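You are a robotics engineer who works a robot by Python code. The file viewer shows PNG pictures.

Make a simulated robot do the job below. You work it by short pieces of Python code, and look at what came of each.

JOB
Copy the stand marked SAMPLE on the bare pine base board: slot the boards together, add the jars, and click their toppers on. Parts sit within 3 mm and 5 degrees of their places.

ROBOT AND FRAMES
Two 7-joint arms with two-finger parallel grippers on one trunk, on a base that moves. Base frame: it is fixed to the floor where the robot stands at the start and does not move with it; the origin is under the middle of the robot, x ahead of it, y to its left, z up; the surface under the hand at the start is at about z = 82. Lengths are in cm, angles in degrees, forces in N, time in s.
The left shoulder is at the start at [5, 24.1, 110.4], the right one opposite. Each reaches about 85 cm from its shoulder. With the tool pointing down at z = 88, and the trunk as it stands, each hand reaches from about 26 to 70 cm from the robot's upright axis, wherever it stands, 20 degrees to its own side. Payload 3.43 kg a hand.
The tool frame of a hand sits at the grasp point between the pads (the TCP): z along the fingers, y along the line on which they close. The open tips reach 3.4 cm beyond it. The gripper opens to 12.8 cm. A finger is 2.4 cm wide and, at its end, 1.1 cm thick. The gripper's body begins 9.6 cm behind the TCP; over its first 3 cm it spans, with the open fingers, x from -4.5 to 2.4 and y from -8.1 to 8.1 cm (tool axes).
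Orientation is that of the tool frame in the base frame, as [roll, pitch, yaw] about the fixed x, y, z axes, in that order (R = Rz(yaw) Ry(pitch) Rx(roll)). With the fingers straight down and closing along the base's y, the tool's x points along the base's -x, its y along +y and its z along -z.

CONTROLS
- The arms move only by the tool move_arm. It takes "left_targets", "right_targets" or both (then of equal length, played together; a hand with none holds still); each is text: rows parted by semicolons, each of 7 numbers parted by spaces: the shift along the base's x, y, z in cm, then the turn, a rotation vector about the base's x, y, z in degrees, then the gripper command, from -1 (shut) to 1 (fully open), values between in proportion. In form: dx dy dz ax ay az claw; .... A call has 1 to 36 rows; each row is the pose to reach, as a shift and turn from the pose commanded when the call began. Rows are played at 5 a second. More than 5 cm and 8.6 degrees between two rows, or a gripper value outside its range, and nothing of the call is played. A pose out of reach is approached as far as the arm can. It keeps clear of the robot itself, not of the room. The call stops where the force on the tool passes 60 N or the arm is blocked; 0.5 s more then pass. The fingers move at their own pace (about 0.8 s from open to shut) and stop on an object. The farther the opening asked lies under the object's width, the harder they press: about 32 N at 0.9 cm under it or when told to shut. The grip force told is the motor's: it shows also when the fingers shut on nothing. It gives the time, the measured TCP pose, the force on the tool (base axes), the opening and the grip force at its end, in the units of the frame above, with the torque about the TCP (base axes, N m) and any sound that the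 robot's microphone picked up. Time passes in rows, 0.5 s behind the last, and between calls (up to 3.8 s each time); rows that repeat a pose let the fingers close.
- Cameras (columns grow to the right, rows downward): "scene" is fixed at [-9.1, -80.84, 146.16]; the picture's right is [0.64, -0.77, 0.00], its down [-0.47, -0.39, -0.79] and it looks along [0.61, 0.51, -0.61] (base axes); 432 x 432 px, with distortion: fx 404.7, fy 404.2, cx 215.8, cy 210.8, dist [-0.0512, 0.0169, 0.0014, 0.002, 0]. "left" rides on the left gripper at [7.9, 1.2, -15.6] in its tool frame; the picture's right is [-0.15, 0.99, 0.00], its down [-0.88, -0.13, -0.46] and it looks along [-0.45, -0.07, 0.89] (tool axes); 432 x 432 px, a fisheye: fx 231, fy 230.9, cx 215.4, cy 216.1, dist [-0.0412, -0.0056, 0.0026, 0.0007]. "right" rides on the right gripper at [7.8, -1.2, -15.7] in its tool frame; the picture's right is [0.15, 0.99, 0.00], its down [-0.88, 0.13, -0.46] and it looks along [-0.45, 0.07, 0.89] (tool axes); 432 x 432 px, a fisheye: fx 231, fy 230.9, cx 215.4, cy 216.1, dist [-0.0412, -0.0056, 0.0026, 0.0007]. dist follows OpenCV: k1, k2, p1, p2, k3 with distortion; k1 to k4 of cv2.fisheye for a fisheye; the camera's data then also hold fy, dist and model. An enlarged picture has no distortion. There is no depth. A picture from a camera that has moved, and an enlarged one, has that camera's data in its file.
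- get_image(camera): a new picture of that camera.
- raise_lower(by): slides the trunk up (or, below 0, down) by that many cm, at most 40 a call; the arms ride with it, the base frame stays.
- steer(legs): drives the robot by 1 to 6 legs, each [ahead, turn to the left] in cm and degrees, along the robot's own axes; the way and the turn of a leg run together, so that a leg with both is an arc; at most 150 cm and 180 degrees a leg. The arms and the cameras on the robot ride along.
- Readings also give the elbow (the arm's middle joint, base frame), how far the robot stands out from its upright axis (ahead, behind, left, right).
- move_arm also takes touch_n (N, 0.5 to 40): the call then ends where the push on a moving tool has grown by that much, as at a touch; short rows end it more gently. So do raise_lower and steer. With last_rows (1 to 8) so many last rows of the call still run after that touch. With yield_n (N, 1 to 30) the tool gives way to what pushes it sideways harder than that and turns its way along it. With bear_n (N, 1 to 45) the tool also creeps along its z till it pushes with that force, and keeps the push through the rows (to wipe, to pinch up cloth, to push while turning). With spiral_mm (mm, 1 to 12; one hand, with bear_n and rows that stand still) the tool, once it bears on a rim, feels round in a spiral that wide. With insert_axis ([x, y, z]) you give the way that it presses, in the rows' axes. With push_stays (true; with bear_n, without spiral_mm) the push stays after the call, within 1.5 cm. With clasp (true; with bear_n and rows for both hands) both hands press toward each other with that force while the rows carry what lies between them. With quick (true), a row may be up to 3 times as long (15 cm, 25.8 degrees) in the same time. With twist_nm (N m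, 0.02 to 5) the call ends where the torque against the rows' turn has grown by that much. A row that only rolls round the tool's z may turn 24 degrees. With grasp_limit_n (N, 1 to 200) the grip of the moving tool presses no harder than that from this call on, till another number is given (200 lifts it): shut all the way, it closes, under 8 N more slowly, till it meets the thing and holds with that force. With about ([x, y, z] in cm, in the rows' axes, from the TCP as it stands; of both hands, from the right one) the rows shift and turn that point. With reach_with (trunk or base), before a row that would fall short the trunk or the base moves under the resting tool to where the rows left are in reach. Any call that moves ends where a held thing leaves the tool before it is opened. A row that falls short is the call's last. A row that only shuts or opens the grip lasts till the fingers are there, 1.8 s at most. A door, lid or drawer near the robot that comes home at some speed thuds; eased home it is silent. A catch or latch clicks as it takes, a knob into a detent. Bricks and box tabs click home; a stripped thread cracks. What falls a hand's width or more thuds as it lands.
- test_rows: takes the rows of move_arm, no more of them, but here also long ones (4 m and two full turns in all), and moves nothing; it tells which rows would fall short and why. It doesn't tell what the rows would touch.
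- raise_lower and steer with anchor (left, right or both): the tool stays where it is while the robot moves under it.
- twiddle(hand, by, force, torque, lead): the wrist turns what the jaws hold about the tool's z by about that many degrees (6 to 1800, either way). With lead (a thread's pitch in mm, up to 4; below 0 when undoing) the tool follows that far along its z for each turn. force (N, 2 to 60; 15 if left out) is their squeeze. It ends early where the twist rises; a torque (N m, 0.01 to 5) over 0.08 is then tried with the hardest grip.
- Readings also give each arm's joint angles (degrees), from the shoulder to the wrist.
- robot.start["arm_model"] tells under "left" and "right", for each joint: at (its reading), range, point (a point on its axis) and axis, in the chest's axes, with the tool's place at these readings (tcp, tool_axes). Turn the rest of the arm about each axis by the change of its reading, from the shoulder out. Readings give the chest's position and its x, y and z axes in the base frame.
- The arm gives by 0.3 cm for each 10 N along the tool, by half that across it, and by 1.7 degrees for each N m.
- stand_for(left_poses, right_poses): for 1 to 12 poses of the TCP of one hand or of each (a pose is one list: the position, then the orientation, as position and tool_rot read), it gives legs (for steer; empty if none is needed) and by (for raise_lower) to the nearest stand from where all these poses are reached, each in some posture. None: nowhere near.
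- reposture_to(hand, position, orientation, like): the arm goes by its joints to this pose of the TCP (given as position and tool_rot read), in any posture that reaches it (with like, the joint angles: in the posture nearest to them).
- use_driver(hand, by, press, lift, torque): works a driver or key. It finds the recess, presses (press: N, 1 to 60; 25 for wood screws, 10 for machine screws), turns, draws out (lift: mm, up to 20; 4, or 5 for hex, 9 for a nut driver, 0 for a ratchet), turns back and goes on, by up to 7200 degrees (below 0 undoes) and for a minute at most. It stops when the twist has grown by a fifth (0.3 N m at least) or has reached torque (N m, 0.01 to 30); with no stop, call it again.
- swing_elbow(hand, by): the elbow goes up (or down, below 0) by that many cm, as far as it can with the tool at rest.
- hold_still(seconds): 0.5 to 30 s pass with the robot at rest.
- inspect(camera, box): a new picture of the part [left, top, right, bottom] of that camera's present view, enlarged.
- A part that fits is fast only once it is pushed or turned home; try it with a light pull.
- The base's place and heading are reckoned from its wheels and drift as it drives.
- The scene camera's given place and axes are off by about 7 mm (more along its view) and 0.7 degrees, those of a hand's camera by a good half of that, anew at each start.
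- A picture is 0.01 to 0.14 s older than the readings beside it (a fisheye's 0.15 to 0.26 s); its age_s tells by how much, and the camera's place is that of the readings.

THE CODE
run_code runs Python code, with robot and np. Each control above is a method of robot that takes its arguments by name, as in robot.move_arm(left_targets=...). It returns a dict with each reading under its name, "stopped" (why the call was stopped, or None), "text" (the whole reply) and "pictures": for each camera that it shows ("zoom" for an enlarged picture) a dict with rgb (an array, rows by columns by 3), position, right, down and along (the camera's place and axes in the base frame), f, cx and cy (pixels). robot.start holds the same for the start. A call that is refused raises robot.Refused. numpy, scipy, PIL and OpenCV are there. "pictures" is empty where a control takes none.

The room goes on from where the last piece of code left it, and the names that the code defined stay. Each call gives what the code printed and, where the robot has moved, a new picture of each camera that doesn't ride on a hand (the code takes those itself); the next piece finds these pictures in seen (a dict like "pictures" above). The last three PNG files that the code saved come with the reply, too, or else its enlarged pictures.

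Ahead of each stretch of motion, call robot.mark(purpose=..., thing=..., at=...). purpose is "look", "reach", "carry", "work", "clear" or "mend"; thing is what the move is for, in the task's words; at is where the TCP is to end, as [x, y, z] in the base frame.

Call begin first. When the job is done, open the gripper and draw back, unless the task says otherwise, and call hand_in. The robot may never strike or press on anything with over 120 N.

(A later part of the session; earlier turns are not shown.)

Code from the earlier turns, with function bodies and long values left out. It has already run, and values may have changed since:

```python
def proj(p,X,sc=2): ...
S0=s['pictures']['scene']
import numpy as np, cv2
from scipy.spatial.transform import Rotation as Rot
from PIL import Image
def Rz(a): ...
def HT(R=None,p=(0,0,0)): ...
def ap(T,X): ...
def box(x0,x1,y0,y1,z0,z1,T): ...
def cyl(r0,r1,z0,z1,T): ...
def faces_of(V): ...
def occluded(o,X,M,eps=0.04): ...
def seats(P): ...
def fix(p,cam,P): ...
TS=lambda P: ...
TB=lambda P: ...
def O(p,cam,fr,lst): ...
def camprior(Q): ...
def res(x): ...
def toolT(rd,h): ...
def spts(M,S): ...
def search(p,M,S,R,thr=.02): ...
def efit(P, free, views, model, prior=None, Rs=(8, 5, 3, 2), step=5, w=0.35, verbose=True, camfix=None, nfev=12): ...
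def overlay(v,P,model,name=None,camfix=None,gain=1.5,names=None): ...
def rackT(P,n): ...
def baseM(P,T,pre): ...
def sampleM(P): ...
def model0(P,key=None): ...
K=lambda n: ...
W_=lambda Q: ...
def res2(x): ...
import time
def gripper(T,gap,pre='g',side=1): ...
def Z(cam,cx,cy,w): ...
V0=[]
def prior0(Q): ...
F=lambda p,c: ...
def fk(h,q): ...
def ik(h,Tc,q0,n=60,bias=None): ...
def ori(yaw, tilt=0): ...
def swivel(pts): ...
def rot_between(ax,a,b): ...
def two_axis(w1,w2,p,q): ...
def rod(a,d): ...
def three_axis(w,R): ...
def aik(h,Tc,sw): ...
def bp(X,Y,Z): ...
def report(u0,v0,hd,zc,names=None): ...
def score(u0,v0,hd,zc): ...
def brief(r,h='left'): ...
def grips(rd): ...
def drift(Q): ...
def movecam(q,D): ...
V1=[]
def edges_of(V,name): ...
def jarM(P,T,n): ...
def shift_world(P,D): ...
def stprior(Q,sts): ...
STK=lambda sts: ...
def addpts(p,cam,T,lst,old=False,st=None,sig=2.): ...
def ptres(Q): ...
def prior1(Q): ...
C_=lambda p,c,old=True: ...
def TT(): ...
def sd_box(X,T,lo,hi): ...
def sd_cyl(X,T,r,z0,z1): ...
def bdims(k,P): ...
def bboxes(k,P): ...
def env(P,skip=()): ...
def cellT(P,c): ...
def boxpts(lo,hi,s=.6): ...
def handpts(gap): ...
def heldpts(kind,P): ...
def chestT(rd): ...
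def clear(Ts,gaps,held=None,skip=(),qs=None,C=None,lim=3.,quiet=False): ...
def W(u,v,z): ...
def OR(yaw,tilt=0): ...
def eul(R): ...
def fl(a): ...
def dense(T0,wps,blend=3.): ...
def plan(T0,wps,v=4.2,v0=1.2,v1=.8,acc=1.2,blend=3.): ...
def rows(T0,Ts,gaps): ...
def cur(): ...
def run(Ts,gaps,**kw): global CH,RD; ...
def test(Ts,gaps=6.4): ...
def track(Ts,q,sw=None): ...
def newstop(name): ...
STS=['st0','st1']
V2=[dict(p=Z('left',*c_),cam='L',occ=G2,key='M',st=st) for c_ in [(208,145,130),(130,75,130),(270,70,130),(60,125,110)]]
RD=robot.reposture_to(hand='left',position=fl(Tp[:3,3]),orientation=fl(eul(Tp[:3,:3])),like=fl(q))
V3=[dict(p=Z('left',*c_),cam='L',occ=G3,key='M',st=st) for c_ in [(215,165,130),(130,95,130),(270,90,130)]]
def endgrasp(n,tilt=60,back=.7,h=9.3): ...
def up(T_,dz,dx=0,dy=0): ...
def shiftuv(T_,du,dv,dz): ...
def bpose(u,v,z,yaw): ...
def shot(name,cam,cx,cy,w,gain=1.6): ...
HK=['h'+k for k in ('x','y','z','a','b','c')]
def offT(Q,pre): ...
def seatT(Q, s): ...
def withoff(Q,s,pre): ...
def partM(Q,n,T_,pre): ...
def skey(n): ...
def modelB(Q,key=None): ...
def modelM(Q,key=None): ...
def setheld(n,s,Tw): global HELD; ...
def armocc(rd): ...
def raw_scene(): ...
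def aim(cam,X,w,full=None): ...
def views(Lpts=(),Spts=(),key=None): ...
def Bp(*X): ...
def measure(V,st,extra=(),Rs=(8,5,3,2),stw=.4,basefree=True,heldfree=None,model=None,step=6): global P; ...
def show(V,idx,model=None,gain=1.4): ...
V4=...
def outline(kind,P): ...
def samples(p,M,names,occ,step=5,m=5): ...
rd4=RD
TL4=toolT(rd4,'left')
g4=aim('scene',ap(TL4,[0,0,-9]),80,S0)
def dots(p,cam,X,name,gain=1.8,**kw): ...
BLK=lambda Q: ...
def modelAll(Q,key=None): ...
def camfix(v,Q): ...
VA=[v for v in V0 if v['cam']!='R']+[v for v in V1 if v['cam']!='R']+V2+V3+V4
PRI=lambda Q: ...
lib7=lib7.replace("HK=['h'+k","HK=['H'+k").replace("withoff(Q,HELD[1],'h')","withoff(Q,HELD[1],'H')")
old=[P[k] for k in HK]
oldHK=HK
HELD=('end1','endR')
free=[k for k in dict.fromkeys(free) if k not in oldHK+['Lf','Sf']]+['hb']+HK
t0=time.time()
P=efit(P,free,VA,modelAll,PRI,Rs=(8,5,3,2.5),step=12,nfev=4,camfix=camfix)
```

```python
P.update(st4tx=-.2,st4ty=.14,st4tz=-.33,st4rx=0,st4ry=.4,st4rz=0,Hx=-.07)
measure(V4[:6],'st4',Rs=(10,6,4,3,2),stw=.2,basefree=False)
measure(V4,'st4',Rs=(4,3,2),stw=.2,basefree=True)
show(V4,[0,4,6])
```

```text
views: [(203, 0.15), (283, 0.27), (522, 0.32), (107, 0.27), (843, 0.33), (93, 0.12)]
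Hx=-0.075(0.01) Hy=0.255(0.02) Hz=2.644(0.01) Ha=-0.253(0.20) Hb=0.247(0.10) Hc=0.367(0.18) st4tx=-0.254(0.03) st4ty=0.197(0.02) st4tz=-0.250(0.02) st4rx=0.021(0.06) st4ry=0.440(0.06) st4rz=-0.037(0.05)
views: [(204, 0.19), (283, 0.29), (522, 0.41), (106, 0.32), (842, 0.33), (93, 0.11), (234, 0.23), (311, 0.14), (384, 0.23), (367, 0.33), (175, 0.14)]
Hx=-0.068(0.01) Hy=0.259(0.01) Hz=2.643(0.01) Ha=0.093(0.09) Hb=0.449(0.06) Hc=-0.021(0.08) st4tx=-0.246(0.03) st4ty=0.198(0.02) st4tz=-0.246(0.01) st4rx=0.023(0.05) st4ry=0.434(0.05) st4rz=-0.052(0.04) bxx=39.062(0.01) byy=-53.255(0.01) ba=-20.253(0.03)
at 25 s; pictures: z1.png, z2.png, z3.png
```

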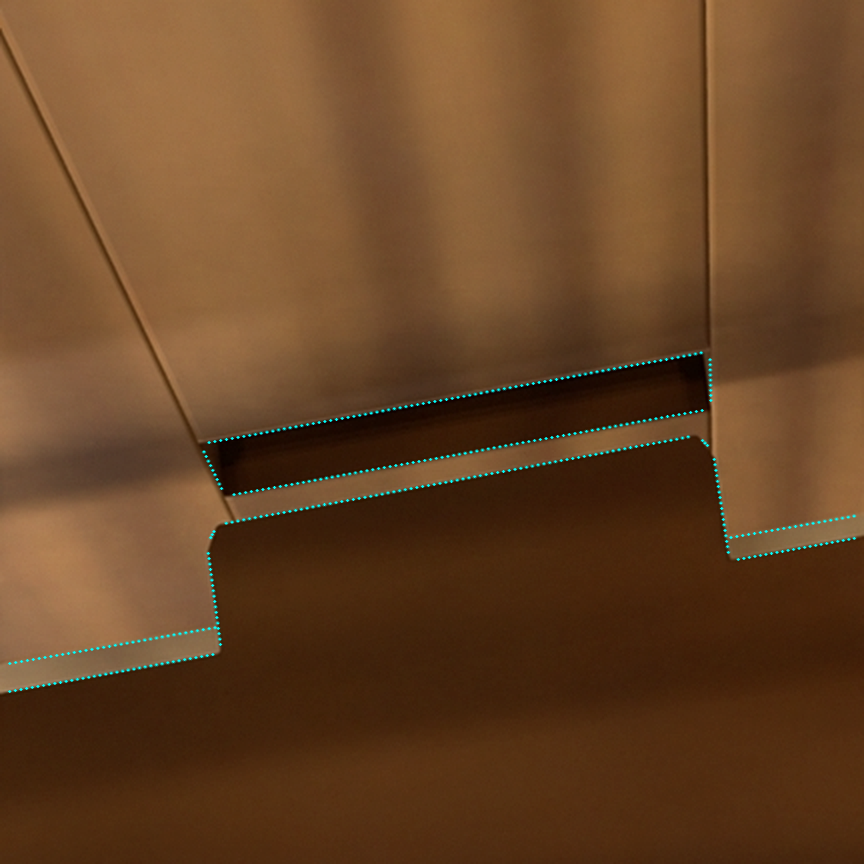

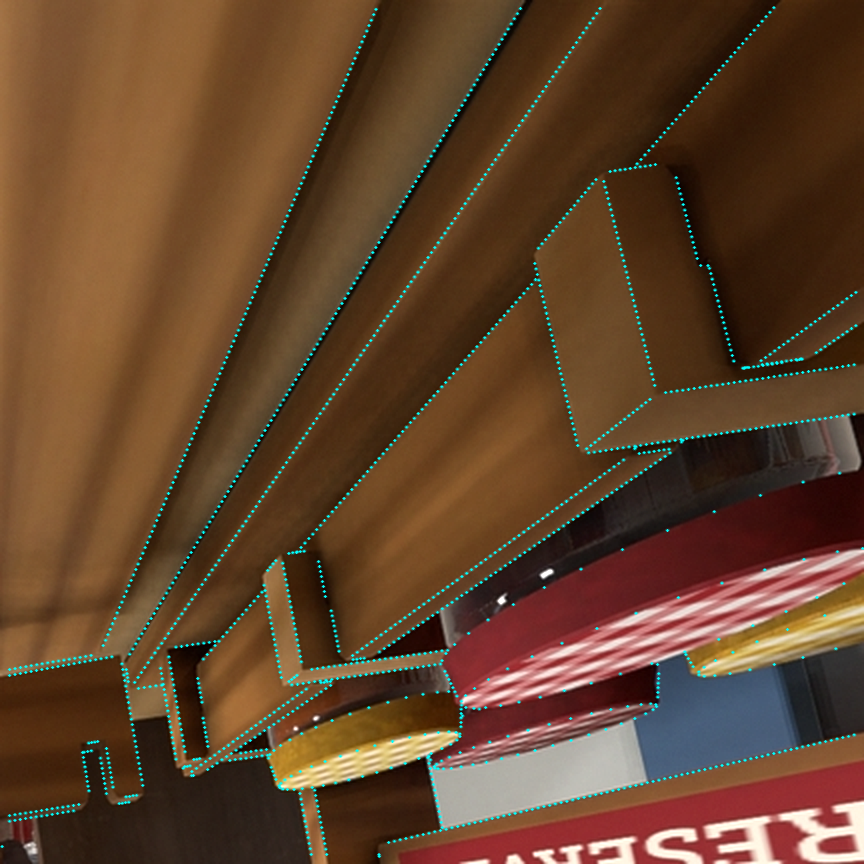

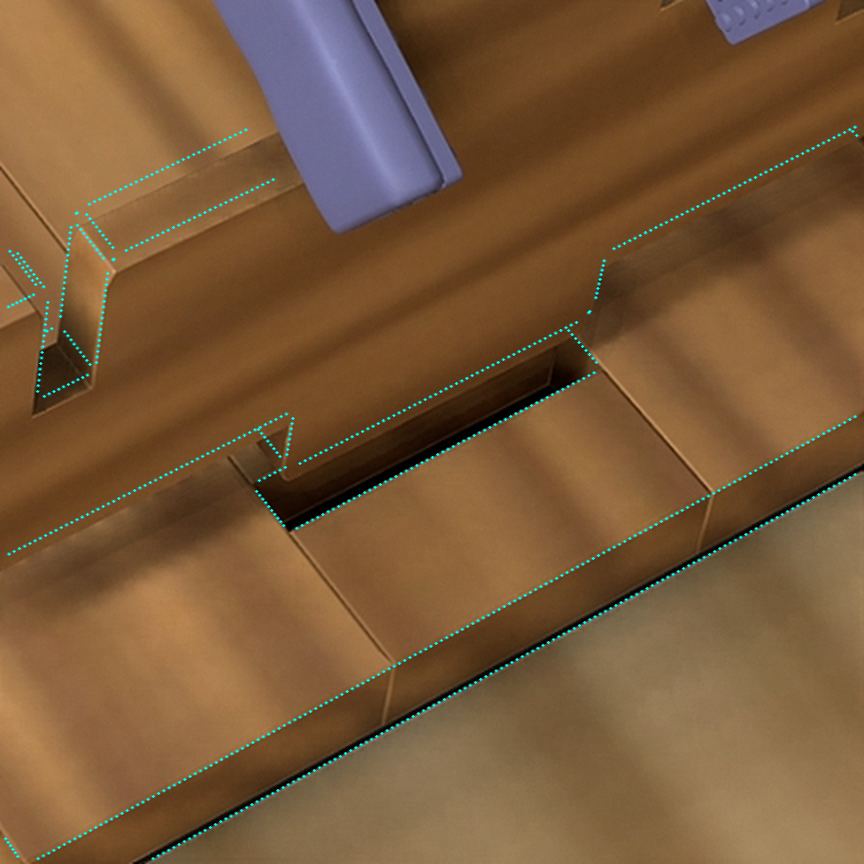

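```python
def heldnow(): return withoff(P,HELD[1],'H')
def toolfor(dz,Hc,off=(0,0)): return TB(P)@HT(None,(off[0],off[1],dz))@seatT(P,HELD[1])@np.linalg.inv(Hc)
P.update(Hx=-.08,Hy=.13,Hz=2.54,Ha=0,Hb=.25,Hc=0)
Hc=np.linalg.inv(cur())@heldnow()
def hoff():
    O_=np.linalg.inv(TB(P)@HT(None,seatT(P,HELD[1])[:3,3]))@cur()@Hc@HT(seatT(P,HELD[1])[:3,:3].T)
    print('   held offset by arm',O_[:3,3],np.degrees(Rot.from_matrix(O_[:3,:3]).as_rotvec()),'F in stand axes',Rz(P['ba']).T@RD['left_ft_force'])
zs=[2.2,1.9,1.7,1.55,1.4,1.25,1.05,.8,.55,.35,.2,.05,-.1]
robot.mark(purpose='carry',thing='first end board',at=fl(toolfor(0,Hc)[:3,3]))
run([toolfor(z,Hc) for z in zs],0,touch_n=7); hoff()
shot('z1.png','left',215,125,110,1.5); shot('z2.png','scene',295,325,80);
```

```text
t 27.0 stopped stopped in row 8 (left hand): the force on the tool changed by as much as was asked; the commanded pose now lies on the row's line, as far along as the tool got | pos [35.43, -62.89, 94.49] uv [ 57.38 -43.8   94.49] rot [179.9, 59.9, 69.4] F [-0.6, -0.6, 1.1] M [0.0, -0.01, -0.01] gap 5.8 grip 32.1
   q [79.8, 38.0, -84.1, 103.5, 72.5, -31.9, 11.0] elbow [ 55.94   6.56 105.66] chest [2.64, -18.3, 110.27]
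    ["left joints allow a turn about the tool's z of: [360.0, -210.0]", "stopped in row 8 (left hand): the force on the tool changed by as much as was asked; the commanded pose now lies on the row's line, as far along as the tool got"]
   off aim (tool axes):  [-1.5  -0.02 -0.99] [ 0.07  0.1  -0.02]
   held offset by arm [-0.03  0.12  1.69] [ 0.1   0.05 -0.05] F in stand axes [-0.36 -0.77  1.1 ]
at 27 s; pictures: scene, z1.png, z2.png
```

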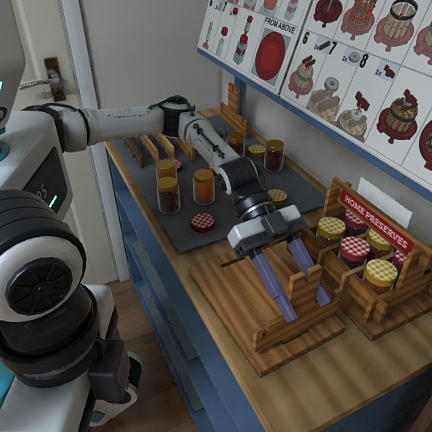

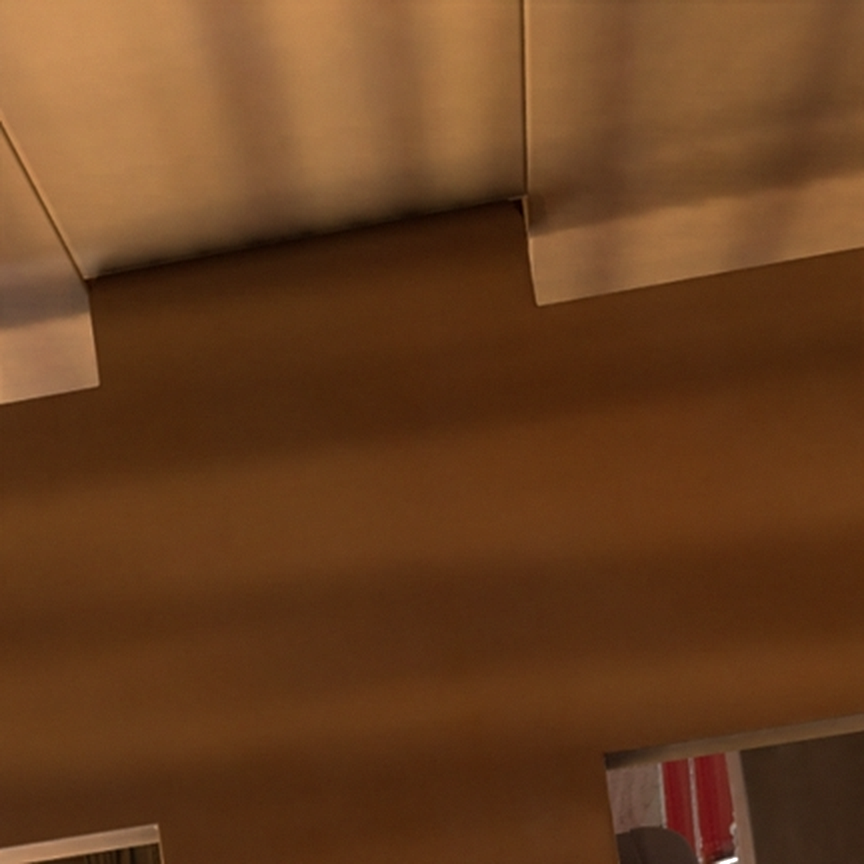

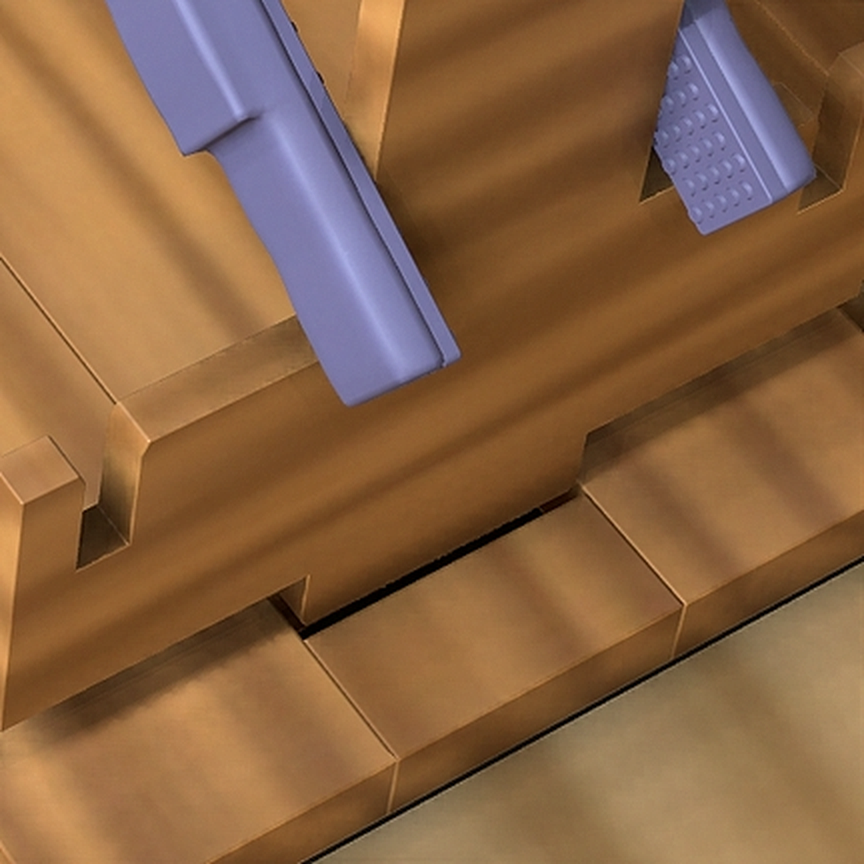

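```python
setheld('end1','endR',cur()@Hc); P['Hz']=1.53; P['Hy']=.2
V5,st=views([(Bp(0,-11,1),80),(Bp(-7,-11,4),100),(Bp(7,-11,4),100),(Bp(9,-2,0),130),(Bp(-9,-2,0),130)],[(Bp(0,-11,0),72),(Bp(-7,-11,3),72),(Bp(6,-11,4),72),(Bp(0,-11,14),72)])
for k in ('tx','ty','tz','rx','ry','rz'): P[st+k]=P['st4'+k]
measure(V5,st,Rs=(12,8,5,3,2),stw=.2,basefree=False)
show(V5,[0,5,8])
```

```text
predicted held offset [-0.03  0.12  1.69  0.1   0.05 -0.05]
views: [(92, 0.29), (247, 0.29), (491, 0.32), (817, 0.3), (90, 0.12), (344, 0.22), (410, 0.18), (489, 0.2), (428, 0.26)]
Hx=-0.041(0.01) Hy=0.119(0.01) Hz=1.539(0.01) Ha=0.232(0.04) Hb=0.160(0.04) Hc=-0.102(0.05) st5tx=-0.203(0.02) st5ty=-0.235(0.02) st5tz=-0.168(0.01) st5rx=0.033(0.06) st5ry=0.036(0.05) st5rz=0.001(0.04)
at 27 s; pictures: z1.png, z2.png, z3.png
```

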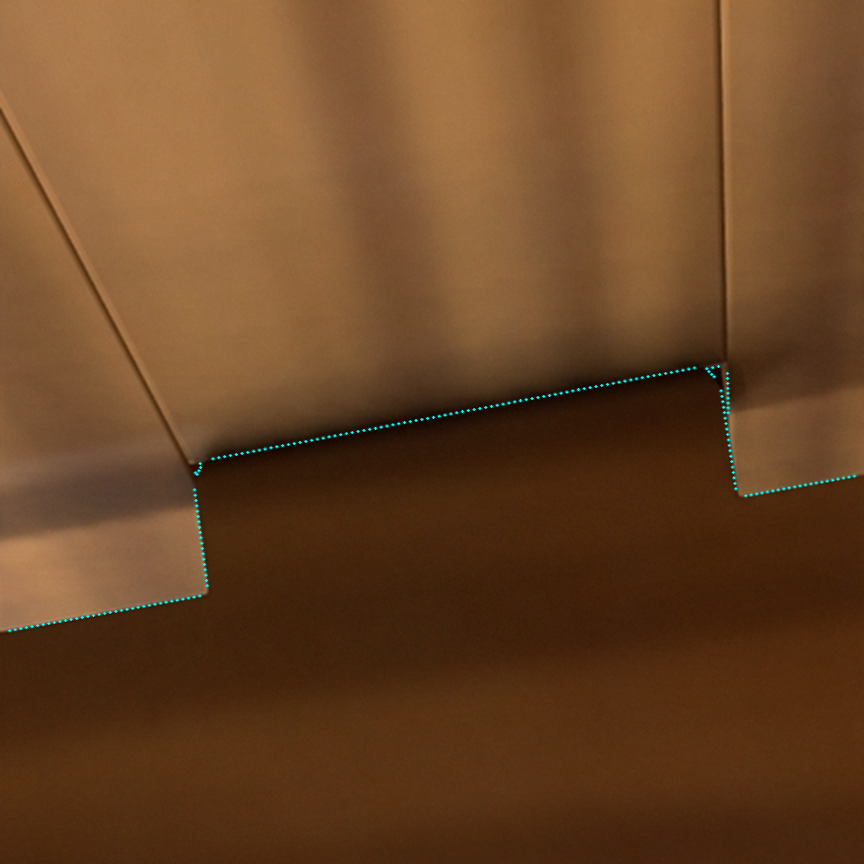

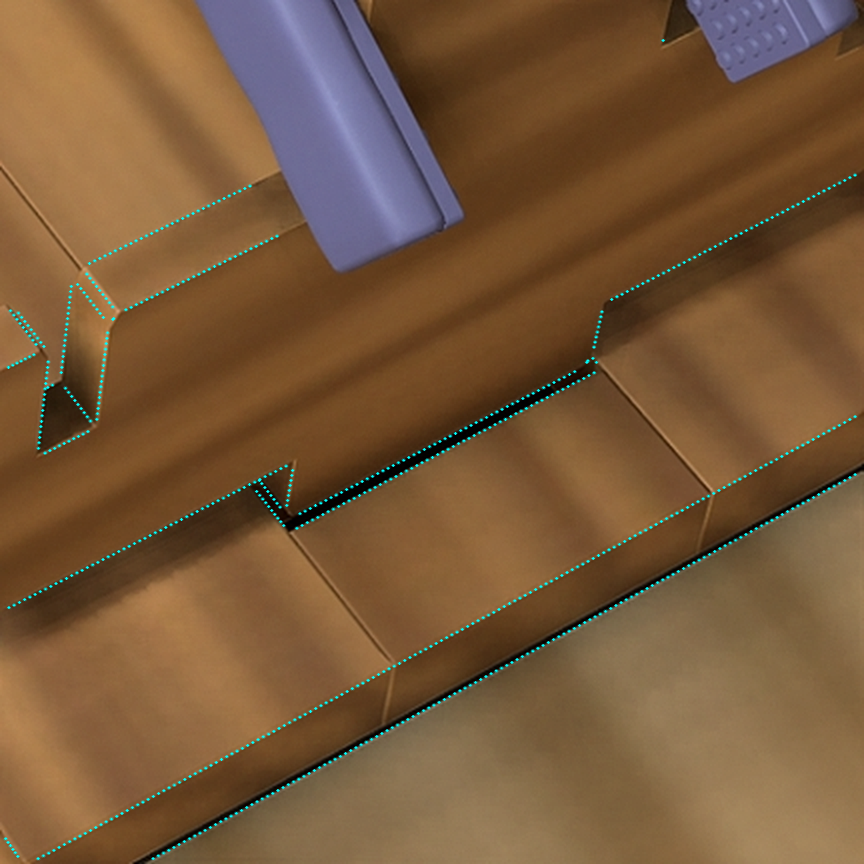

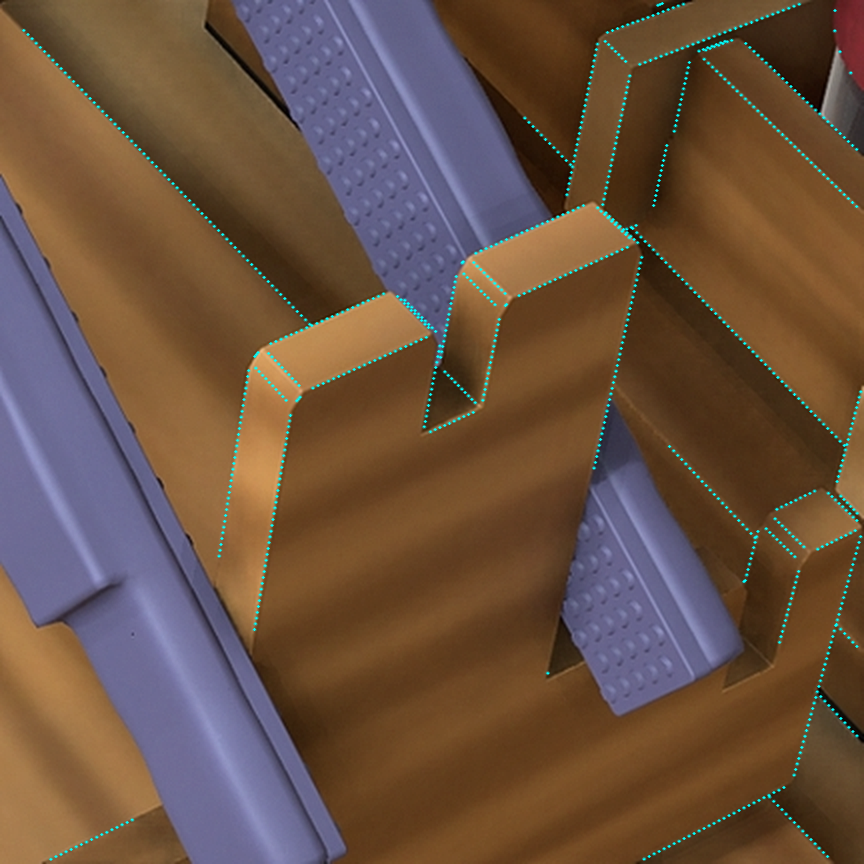

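```python
Hc=np.linalg.inv(cur())@heldnow()
zs=[1.56,1.52,1.42,1.3,1.12,.9,.65,.4,.2,.05,-.1]
run([toolfor(z,Hc,(0,-.015)) for z in zs],0,touch_n=7); hoff()
shot('z1.png','left',215,125,110,1.5); shot('z2.png','scene',295,325,80);
```

```text
t 28.8 stopped stopped in row 6 (left hand): the force on the tool changed by as much as was asked; the commanded pose now lies on the row's line, as far along as the tool got | pos [35.4, -62.95, 94.51] uv [ 57.37 -43.87  94.51] rot [179.0, 60.3, 68.7] F [-0.3, -0.2, -1.0] M [0.01, 0.02, 0.03] gap 5.8 grip 31.8
   q [79.4, 38.1, -84.0, 103.8, 71.3, -31.8, 11.5] elbow [ 56.08   6.85 105.83] chest [2.64, -18.31, 110.27]
    ["left joints allow a turn about the tool's z of: [360.0, -210.0]", "stopped in row 6 (left hand): the force on the tool changed by as much as was asked; the commanded pose now lies on the row's line, as far along as the tool got"]
   off aim (tool axes):  [-1.43 -0.02 -0.85] [-0.12 -0.17  0.26]
   held offset by arm [ 0.02 -0.01  1.56] [-0.17 -0.28 -0.02] F in stand axes [-0.21 -0.29 -1.  ]
at 29 s; pictures: scene, z1.png, z2.png
```

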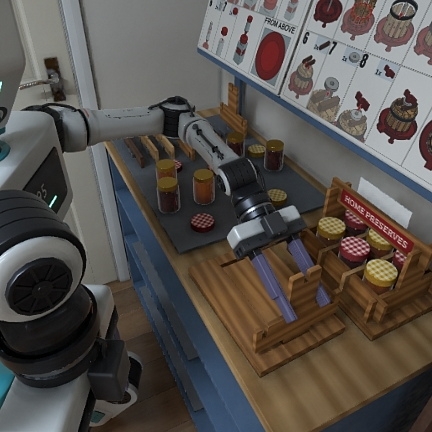

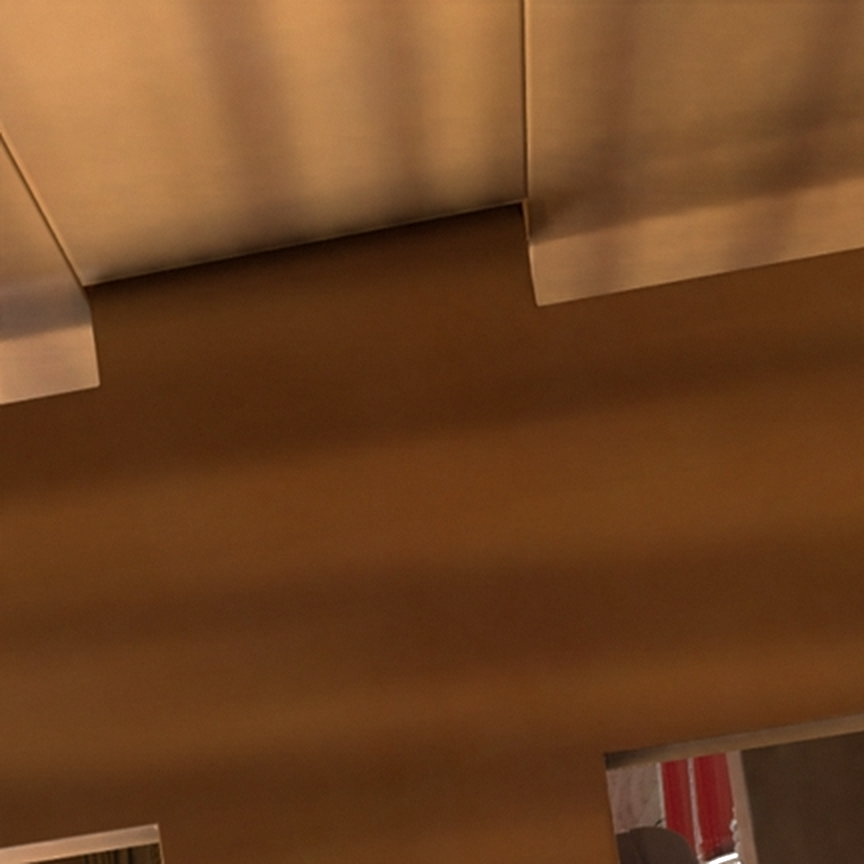

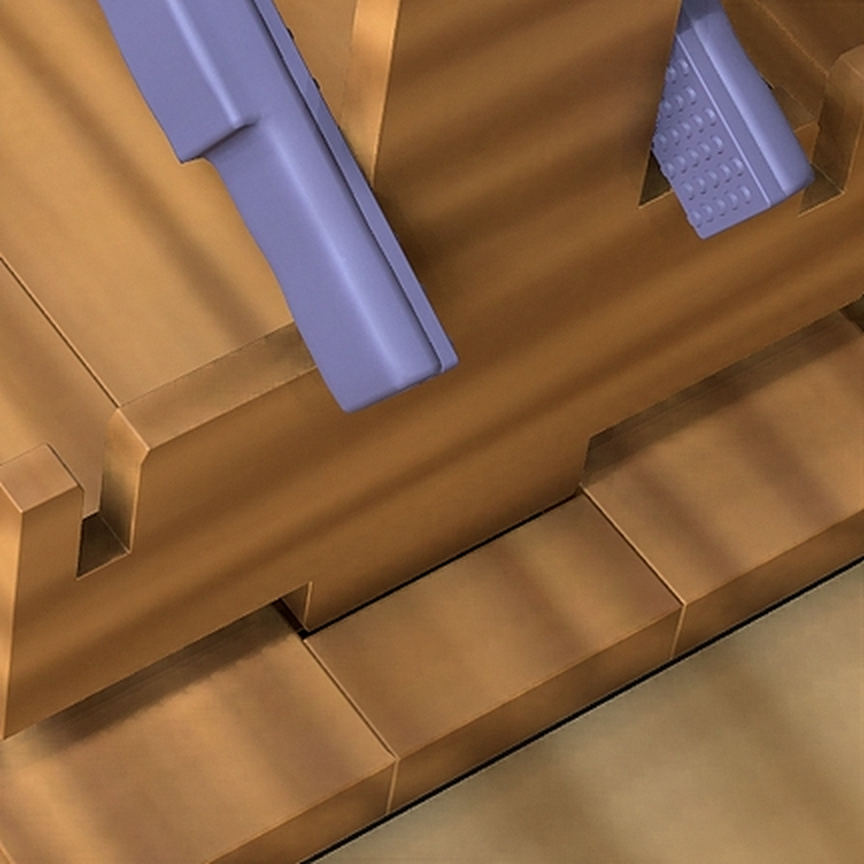

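```python
setheld('end1','endR',cur()@Hc)
V6,st=views([(Bp(0,-11,1),80),(Bp(-7,-11,4),100),(Bp(7,-11,4),100),(Bp(9,-2,0),130),(Bp(-9,-2,0),130)],[(Bp(0,-11,0),72),(Bp(-7,-11,3),72),(Bp(6,-11,4),72),(Bp(0,-11,14),72)])
for k in ('tx','ty','tz','rx','ry','rz'): P[st+k]=P['st5'+k]
measure(V6,st,Rs=(12,8,5,3,2),stw=.2,basefree=False)
a=aim('scene',Bp(-2.5,-11.3,0),36,S0); b=aim('scene',Bp(2.5,-11.3,0),36,S0)
Image.fromarray(np.clip(np.array(Image.fromarray(np.concatenate([a['rgb'],b['rgb']],1)).resize((1296,648),Image.LANCZOS))*1.7,0,255).astype(np.uint8)).save('z1.png')
```

```text
predicted held offset [ 0.02 -0.01  1.56 -0.17 -0.28 -0.02]
views: [(65, 0.26), (241, 0.32), (496, 0.43), (821, 0.33), (89, 0.16), (322, 0.36), (400, 0.19), (464, 0.21), (423, 0.28)]
Hx=-0.027(0.01) Hy=0.068(0.01) Hz=1.439(0.01) Ha=-0.054(0.05) Hb=-0.239(0.04) Hc=-0.107(0.05) st6tx=-0.039(0.02) st6ty=-0.275(0.02) st6tz=-0.177(0.01) st6rx=-0.059(0.05) st6ry=-0.016(0.05) st6rz=-0.060(0.04)
at 29 s; pictures: z1.png
```

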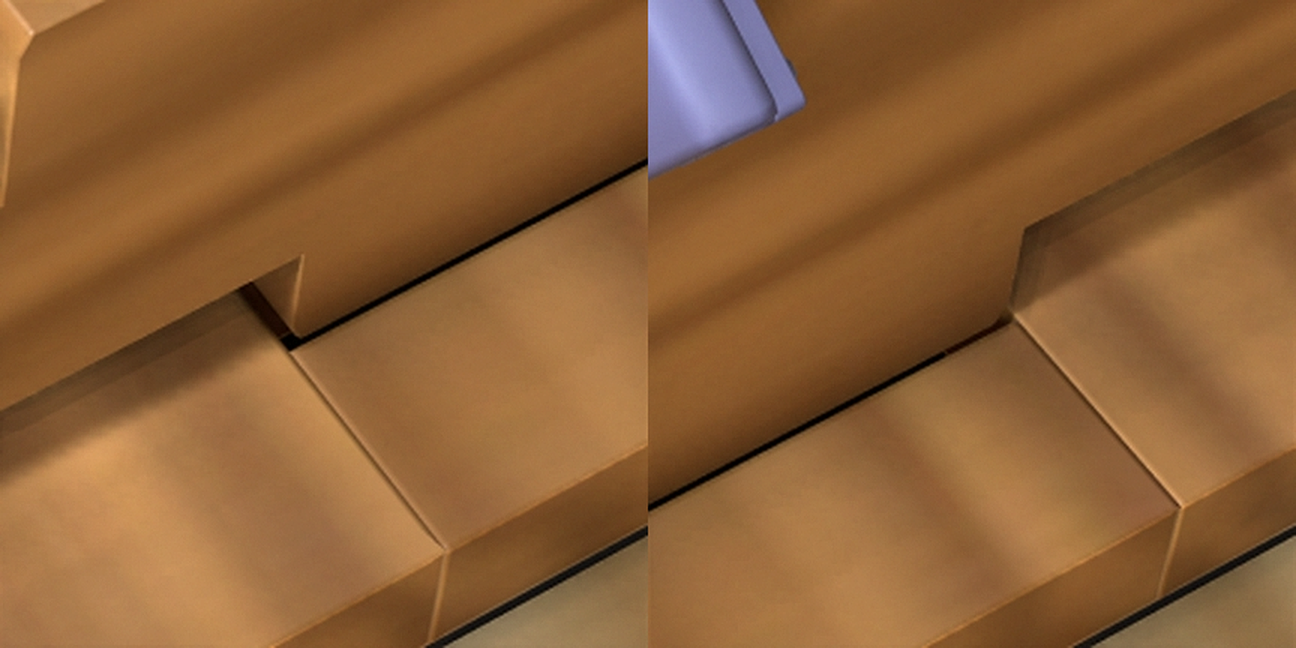

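```python
Hc=np.linalg.inv(cur())@heldnow()
robot.mark(purpose='work',thing='first end board',at=fl(toolfor(0,Hc)[:3,3]))
run([cur()]*2,0,bear_n=18,spiral_mm=2,insert_axis=[0,0,-1]); hoff()
shot('z1.png','left',215,125,150,1.5); shot('z2.png','scene',295,315,100);
```

```text
t 46.5 stopped None | pos [35.42, -63.15, 93.08] uv [ 57.47 -44.04  93.08] rot [179.8, 60.9, 68.9] F [0.0, 1.6, 6.9] M [0.13, 0.19, 0.16] gap 5.8 grip 31.6
   q [77.1, 37.7, -84.0, 102.4, 71.8, -29.9, 9.0] elbow [ 55.64   6.62 104.49] chest [2.63, -18.27, 110.28]
    ["left joints allow a turn about the tool's z of: [360.0, -210.0]", 'the left tool went since the first touch: [-0.01, -0.12, -0.06]']
   off aim (tool axes):  [1.15 0.08 0.87] [ 0.63 -0.6  -0.1 ]
   held offset by arm [-0.01 -0.21  0.01] [-0.65  0.16 -0.6 ] F in stand axes [-0.55  1.5   6.9 ]
at 47 s; pictures: scene, z1.png, z2.png
```

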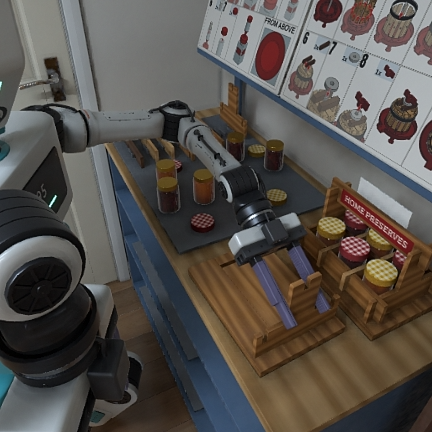

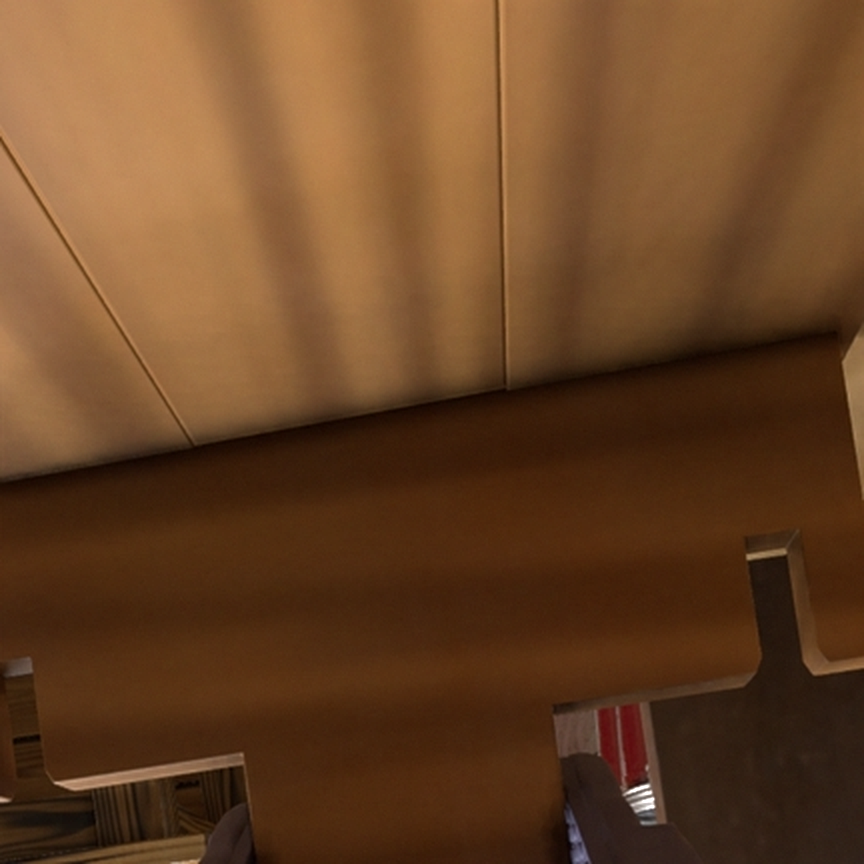

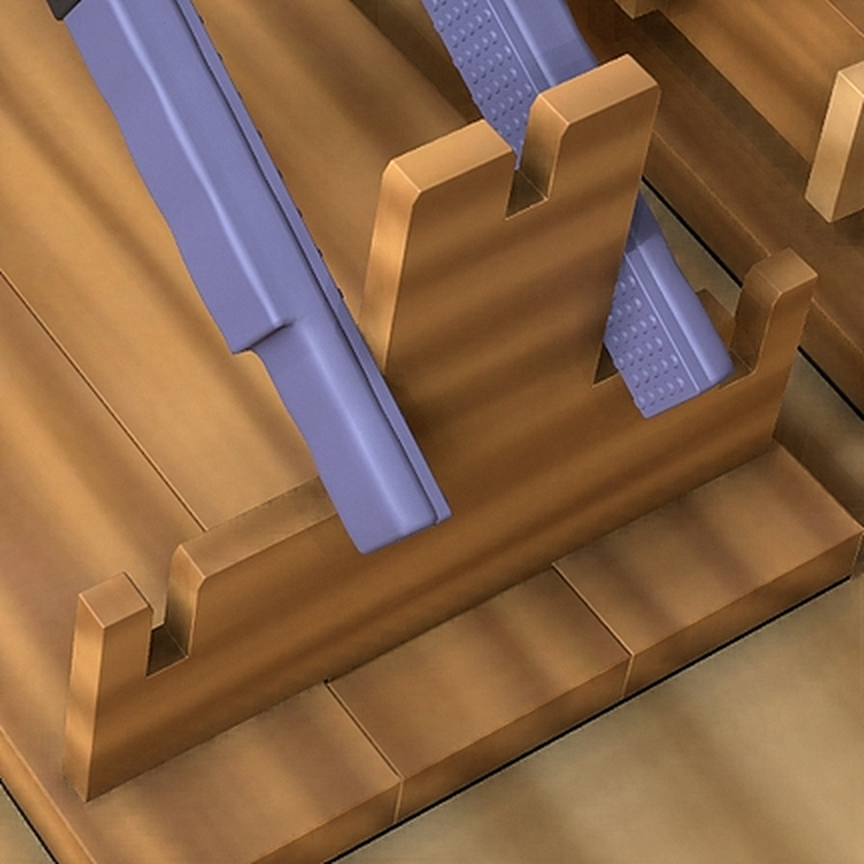

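```python
c0=cur(); Yb=Rz(P['ba'])@[0,1,0]
run([up(c0,z,*(Yb[:2]*.08)) for z in (-.12,-.22,-.3,-.3)],0); hoff()
```

```text
t 47.4 stopped None | pos [35.42, -63.1, 93.07] uv [ 57.45 -44.    93.07] rot [179.9, 61.0, 69.0] F [3.0, 0.9, 11.6] M [0.15, 0.22, -0.24] gap 5.8 grip 32.3
   q [76.9, 37.8, -83.9, 102.5, 71.2, -29.6, 9.4] elbow [ 55.65   6.64 104.64] chest [2.6, -18.39, 110.2]
    ["left joints allow a turn about the tool's z of: [360.0, -210.0]"]
   off aim (tool axes):  [-0.27 -0.02 -0.11] [ 0.01 -0.1  -0.05]
   held offset by arm [-0.04 -0.18  0.01] [-0.75  0.21 -0.59] F in stand axes [ 2.5   1.88 11.6 ]
at 47 s; pictures: scene
```

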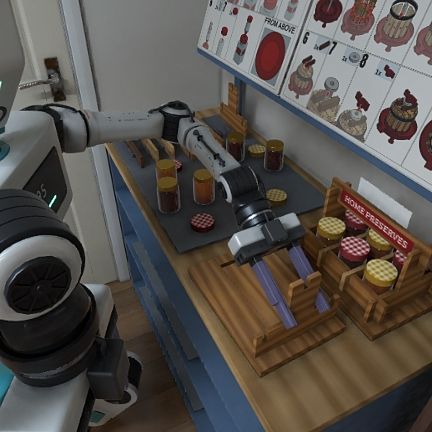

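```python
c0=cur()
run([up(c0,z) for z in (-.2,-.4,-.5)],0); hoff()
c0=cur()
run([up(c0,z) for z in (.4,.7,.9,1.05,1.15,1.15)],0); hoff()
shot('z2.png','scene',295,325,80);
```

```text
t 48.1 stopped None | pos [35.44, -63.04, 92.98] uv [ 57.44 -43.93  92.98] rot [179.7, 61.4, 69.0] F [1.9, 1.5, 17.2] M [0.23, 0.21, -0.14] gap 5.8 grip 31.7
   q [76.6, 37.9, -83.8, 102.6, 70.8, -29.4, 9.6] elbow [ 55.85   6.76 104.52] chest [2.57, -18.34, 110.2]
    ["left joints allow a turn about the tool's z of: [360.0, -210.0]"]
   off aim (tool axes):  [-0.33 -0.   -0.25] [-0.2 -0.4 -0. ]
   held offset by arm [-0.02 -0.18 -0.08] [-1.15  0.12 -0.42] F in stand axes [ 1.26  2.06 17.2 ]
t 49.6 stopped None | pos [35.42, -63.04, 92.99] uv [ 57.43 -43.94  92.99] rot [179.5, 61.1, 69.2] F [0.2, -2.2, 2.1] M [-0.21, 0.19, -0.2] gap 5.8 grip 32.0
   q [76.5, 37.9, -83.5, 103.2, 69.4, -30.0, 11.0] elbow [ 55.8    6.47 104.38] chest [2.64, -18.44, 110.23]
    ["left joints allow a turn about the tool's z of: [360.0, -210.0]"]
   off aim (tool axes):  [ 1.   -0.02  0.55] [-0.38  0.3  -0.09]
   held offset by arm [-0.02 -0.14 -0.07] [-0.85  0.02 -0.04] F in stand axes [ 0.95 -1.99  2.1 ]
at 50 s; pictures: scene, z2.png
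```

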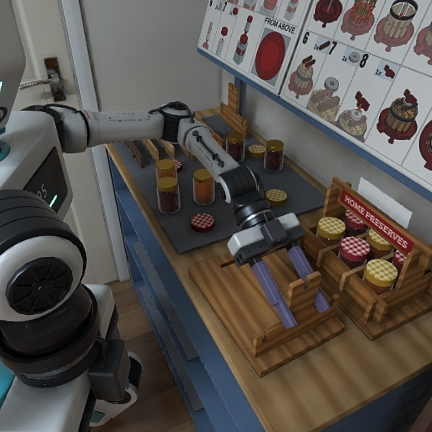

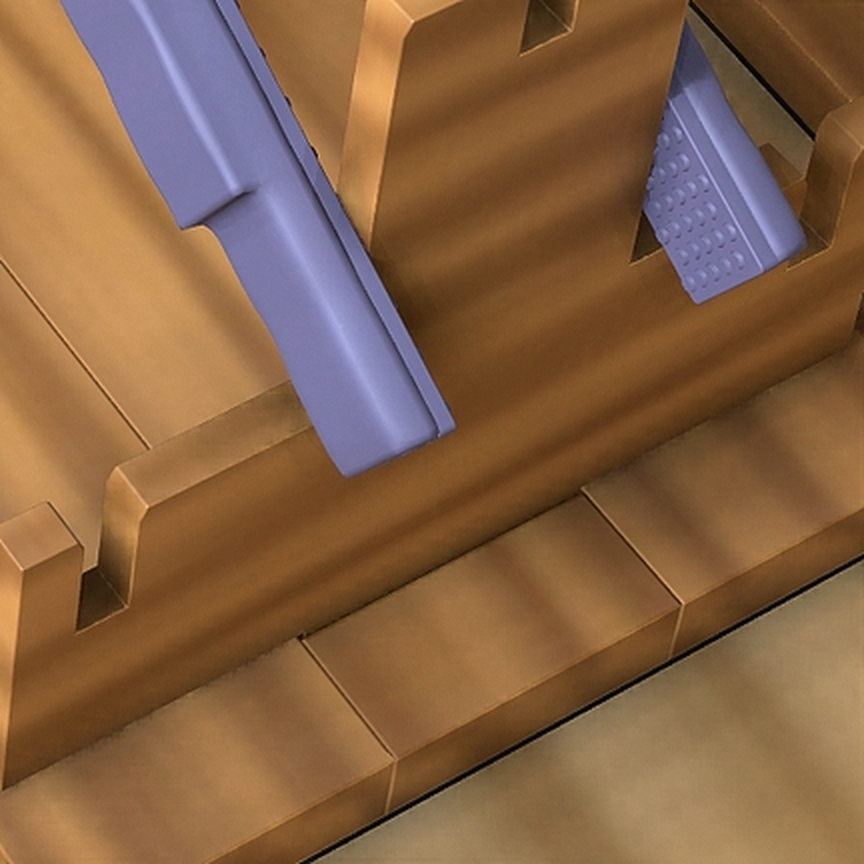

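```python
c0=cur()
run([up(c0,z,*(-Yb[:2]*.05)) for z in (.25,.45,.45,.45)],0); hoff()
shot('z2.png','scene',295,325,80);
```

```text
t 50.5 stopped None | pos [35.29, -63.1, 93.14] uv [ 57.33 -44.05  93.14] rot [179.2, 60.6, 69.1] F [-1.3, -1.9, -1.7] M [-0.1, 0.1, -0.07] gap 5.8 grip 31.4
   q [76.9, 37.8, -83.3, 103.5, 69.0, -30.9, 11.7] elbow [ 55.85   6.56 104.25] chest [2.63, -18.45, 110.23]
    ["left joints allow a turn about the tool's z of: [360.0, -210.0]"]
   off aim (tool axes):  [ 0.24 -0.1   0.19] [-0.21  0.5   0.05]
   held offset by arm [-0.09 -0.16  0.07] [-0.35 -0.14  0.12] F in stand axes [-0.56 -2.23 -1.7 ]
at 51 s; pictures: scene, z2.png
```

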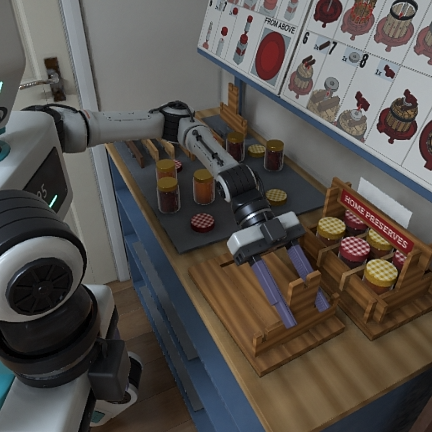

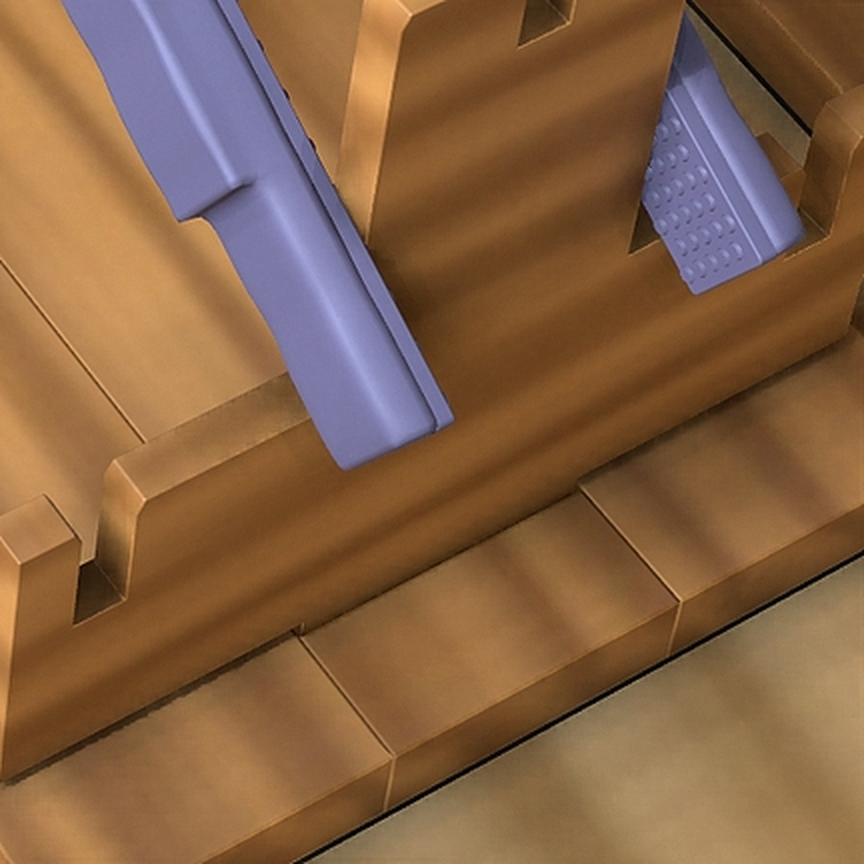

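```python
robot.mark(purpose='work',thing='first end board',at=fl(toolfor(1.9,Hc)[:3,3]))
c0=cur()
run([up(c0,z,*(-Yb[:2]*.08)) for z in (.4,1.,1.5,1.7,1.7,1.7)],0); hoff()
setheld('end1','endR',cur()@Hc)
V7,st=views([(Bp(0,-11,1),80),(Bp(-7,-11,4),100),(Bp(7,-11,4),100),(Bp(9,-2,0),130),(Bp(-9,-2,0),130)],[(Bp(0,-11,0),72),(Bp(-7,-11,3),72),(Bp(6,-11,4),72),(Bp(0,-11,14),72),(Bp(-6,11,0),72)])
for k in ('tx','ty','tz','rx','ry','rz'): P[st+k]=P['st6'+k]
measure(V7,st,Rs=(14,9,5,3,2),stw=.2,basefree=True)
show(V7,[0,5])
```

```text
t 51.8 stopped None | pos [35.38, -63.25, 94.9] uv [ 57.47 -44.15  94.9 ] rot [179.1, 60.4, 69.1] F [0.5, 0.0, -0.1] M [-0.02, -0.02, 0.0] gap 5.8 grip 31.9
   q [78.7, 37.7, -82.4, 103.7, 70.9, -32.9, 11.7] elbow [ 56.09   6.56 105.14] chest [2.63, -18.44, 110.23]
    ["left joints allow a turn about the tool's z of: [360.0, -210.0]"]
   off aim (tool axes):  [-0.07  0.14 -0.  ] [-0.1  0.2  0. ]
   held offset by arm [ 0.05 -0.24  1.83] [-0.15 -0.19  0.21] F in stand axes [ 0.47  0.17 -0.1 ]
predicted held offset [ 0.05 -0.24  1.83 -0.15 -0.19  0.21]
views: [(139, 0.14), (253, 0.38), (487, 0.35), (827, 0.35), (87, 0.11), (357, 0.26), (423, 0.14), (475, 0.25), (407, 0.25), (164, 0.11)]
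Hx=0.035(0.01) Hy=0.017(0.01) Hz=1.972(0.01) Ha=0.953(0.04) Hb=-0.286(0.04) Hc=0.217(0.06) st7tx=-0.140(0.02) st7ty=-0.167(0.02) st7tz=-0.166(0.01) st7rx=0.026(0.05) st7ry=0.017(0.05) st7rz=-0.107(0.04) bxx=39.044(0.01) byy=-53.170(0.01) ba=-20.127(0.03)
at 52 s; pictures: scene, z1.png, z2.png
```

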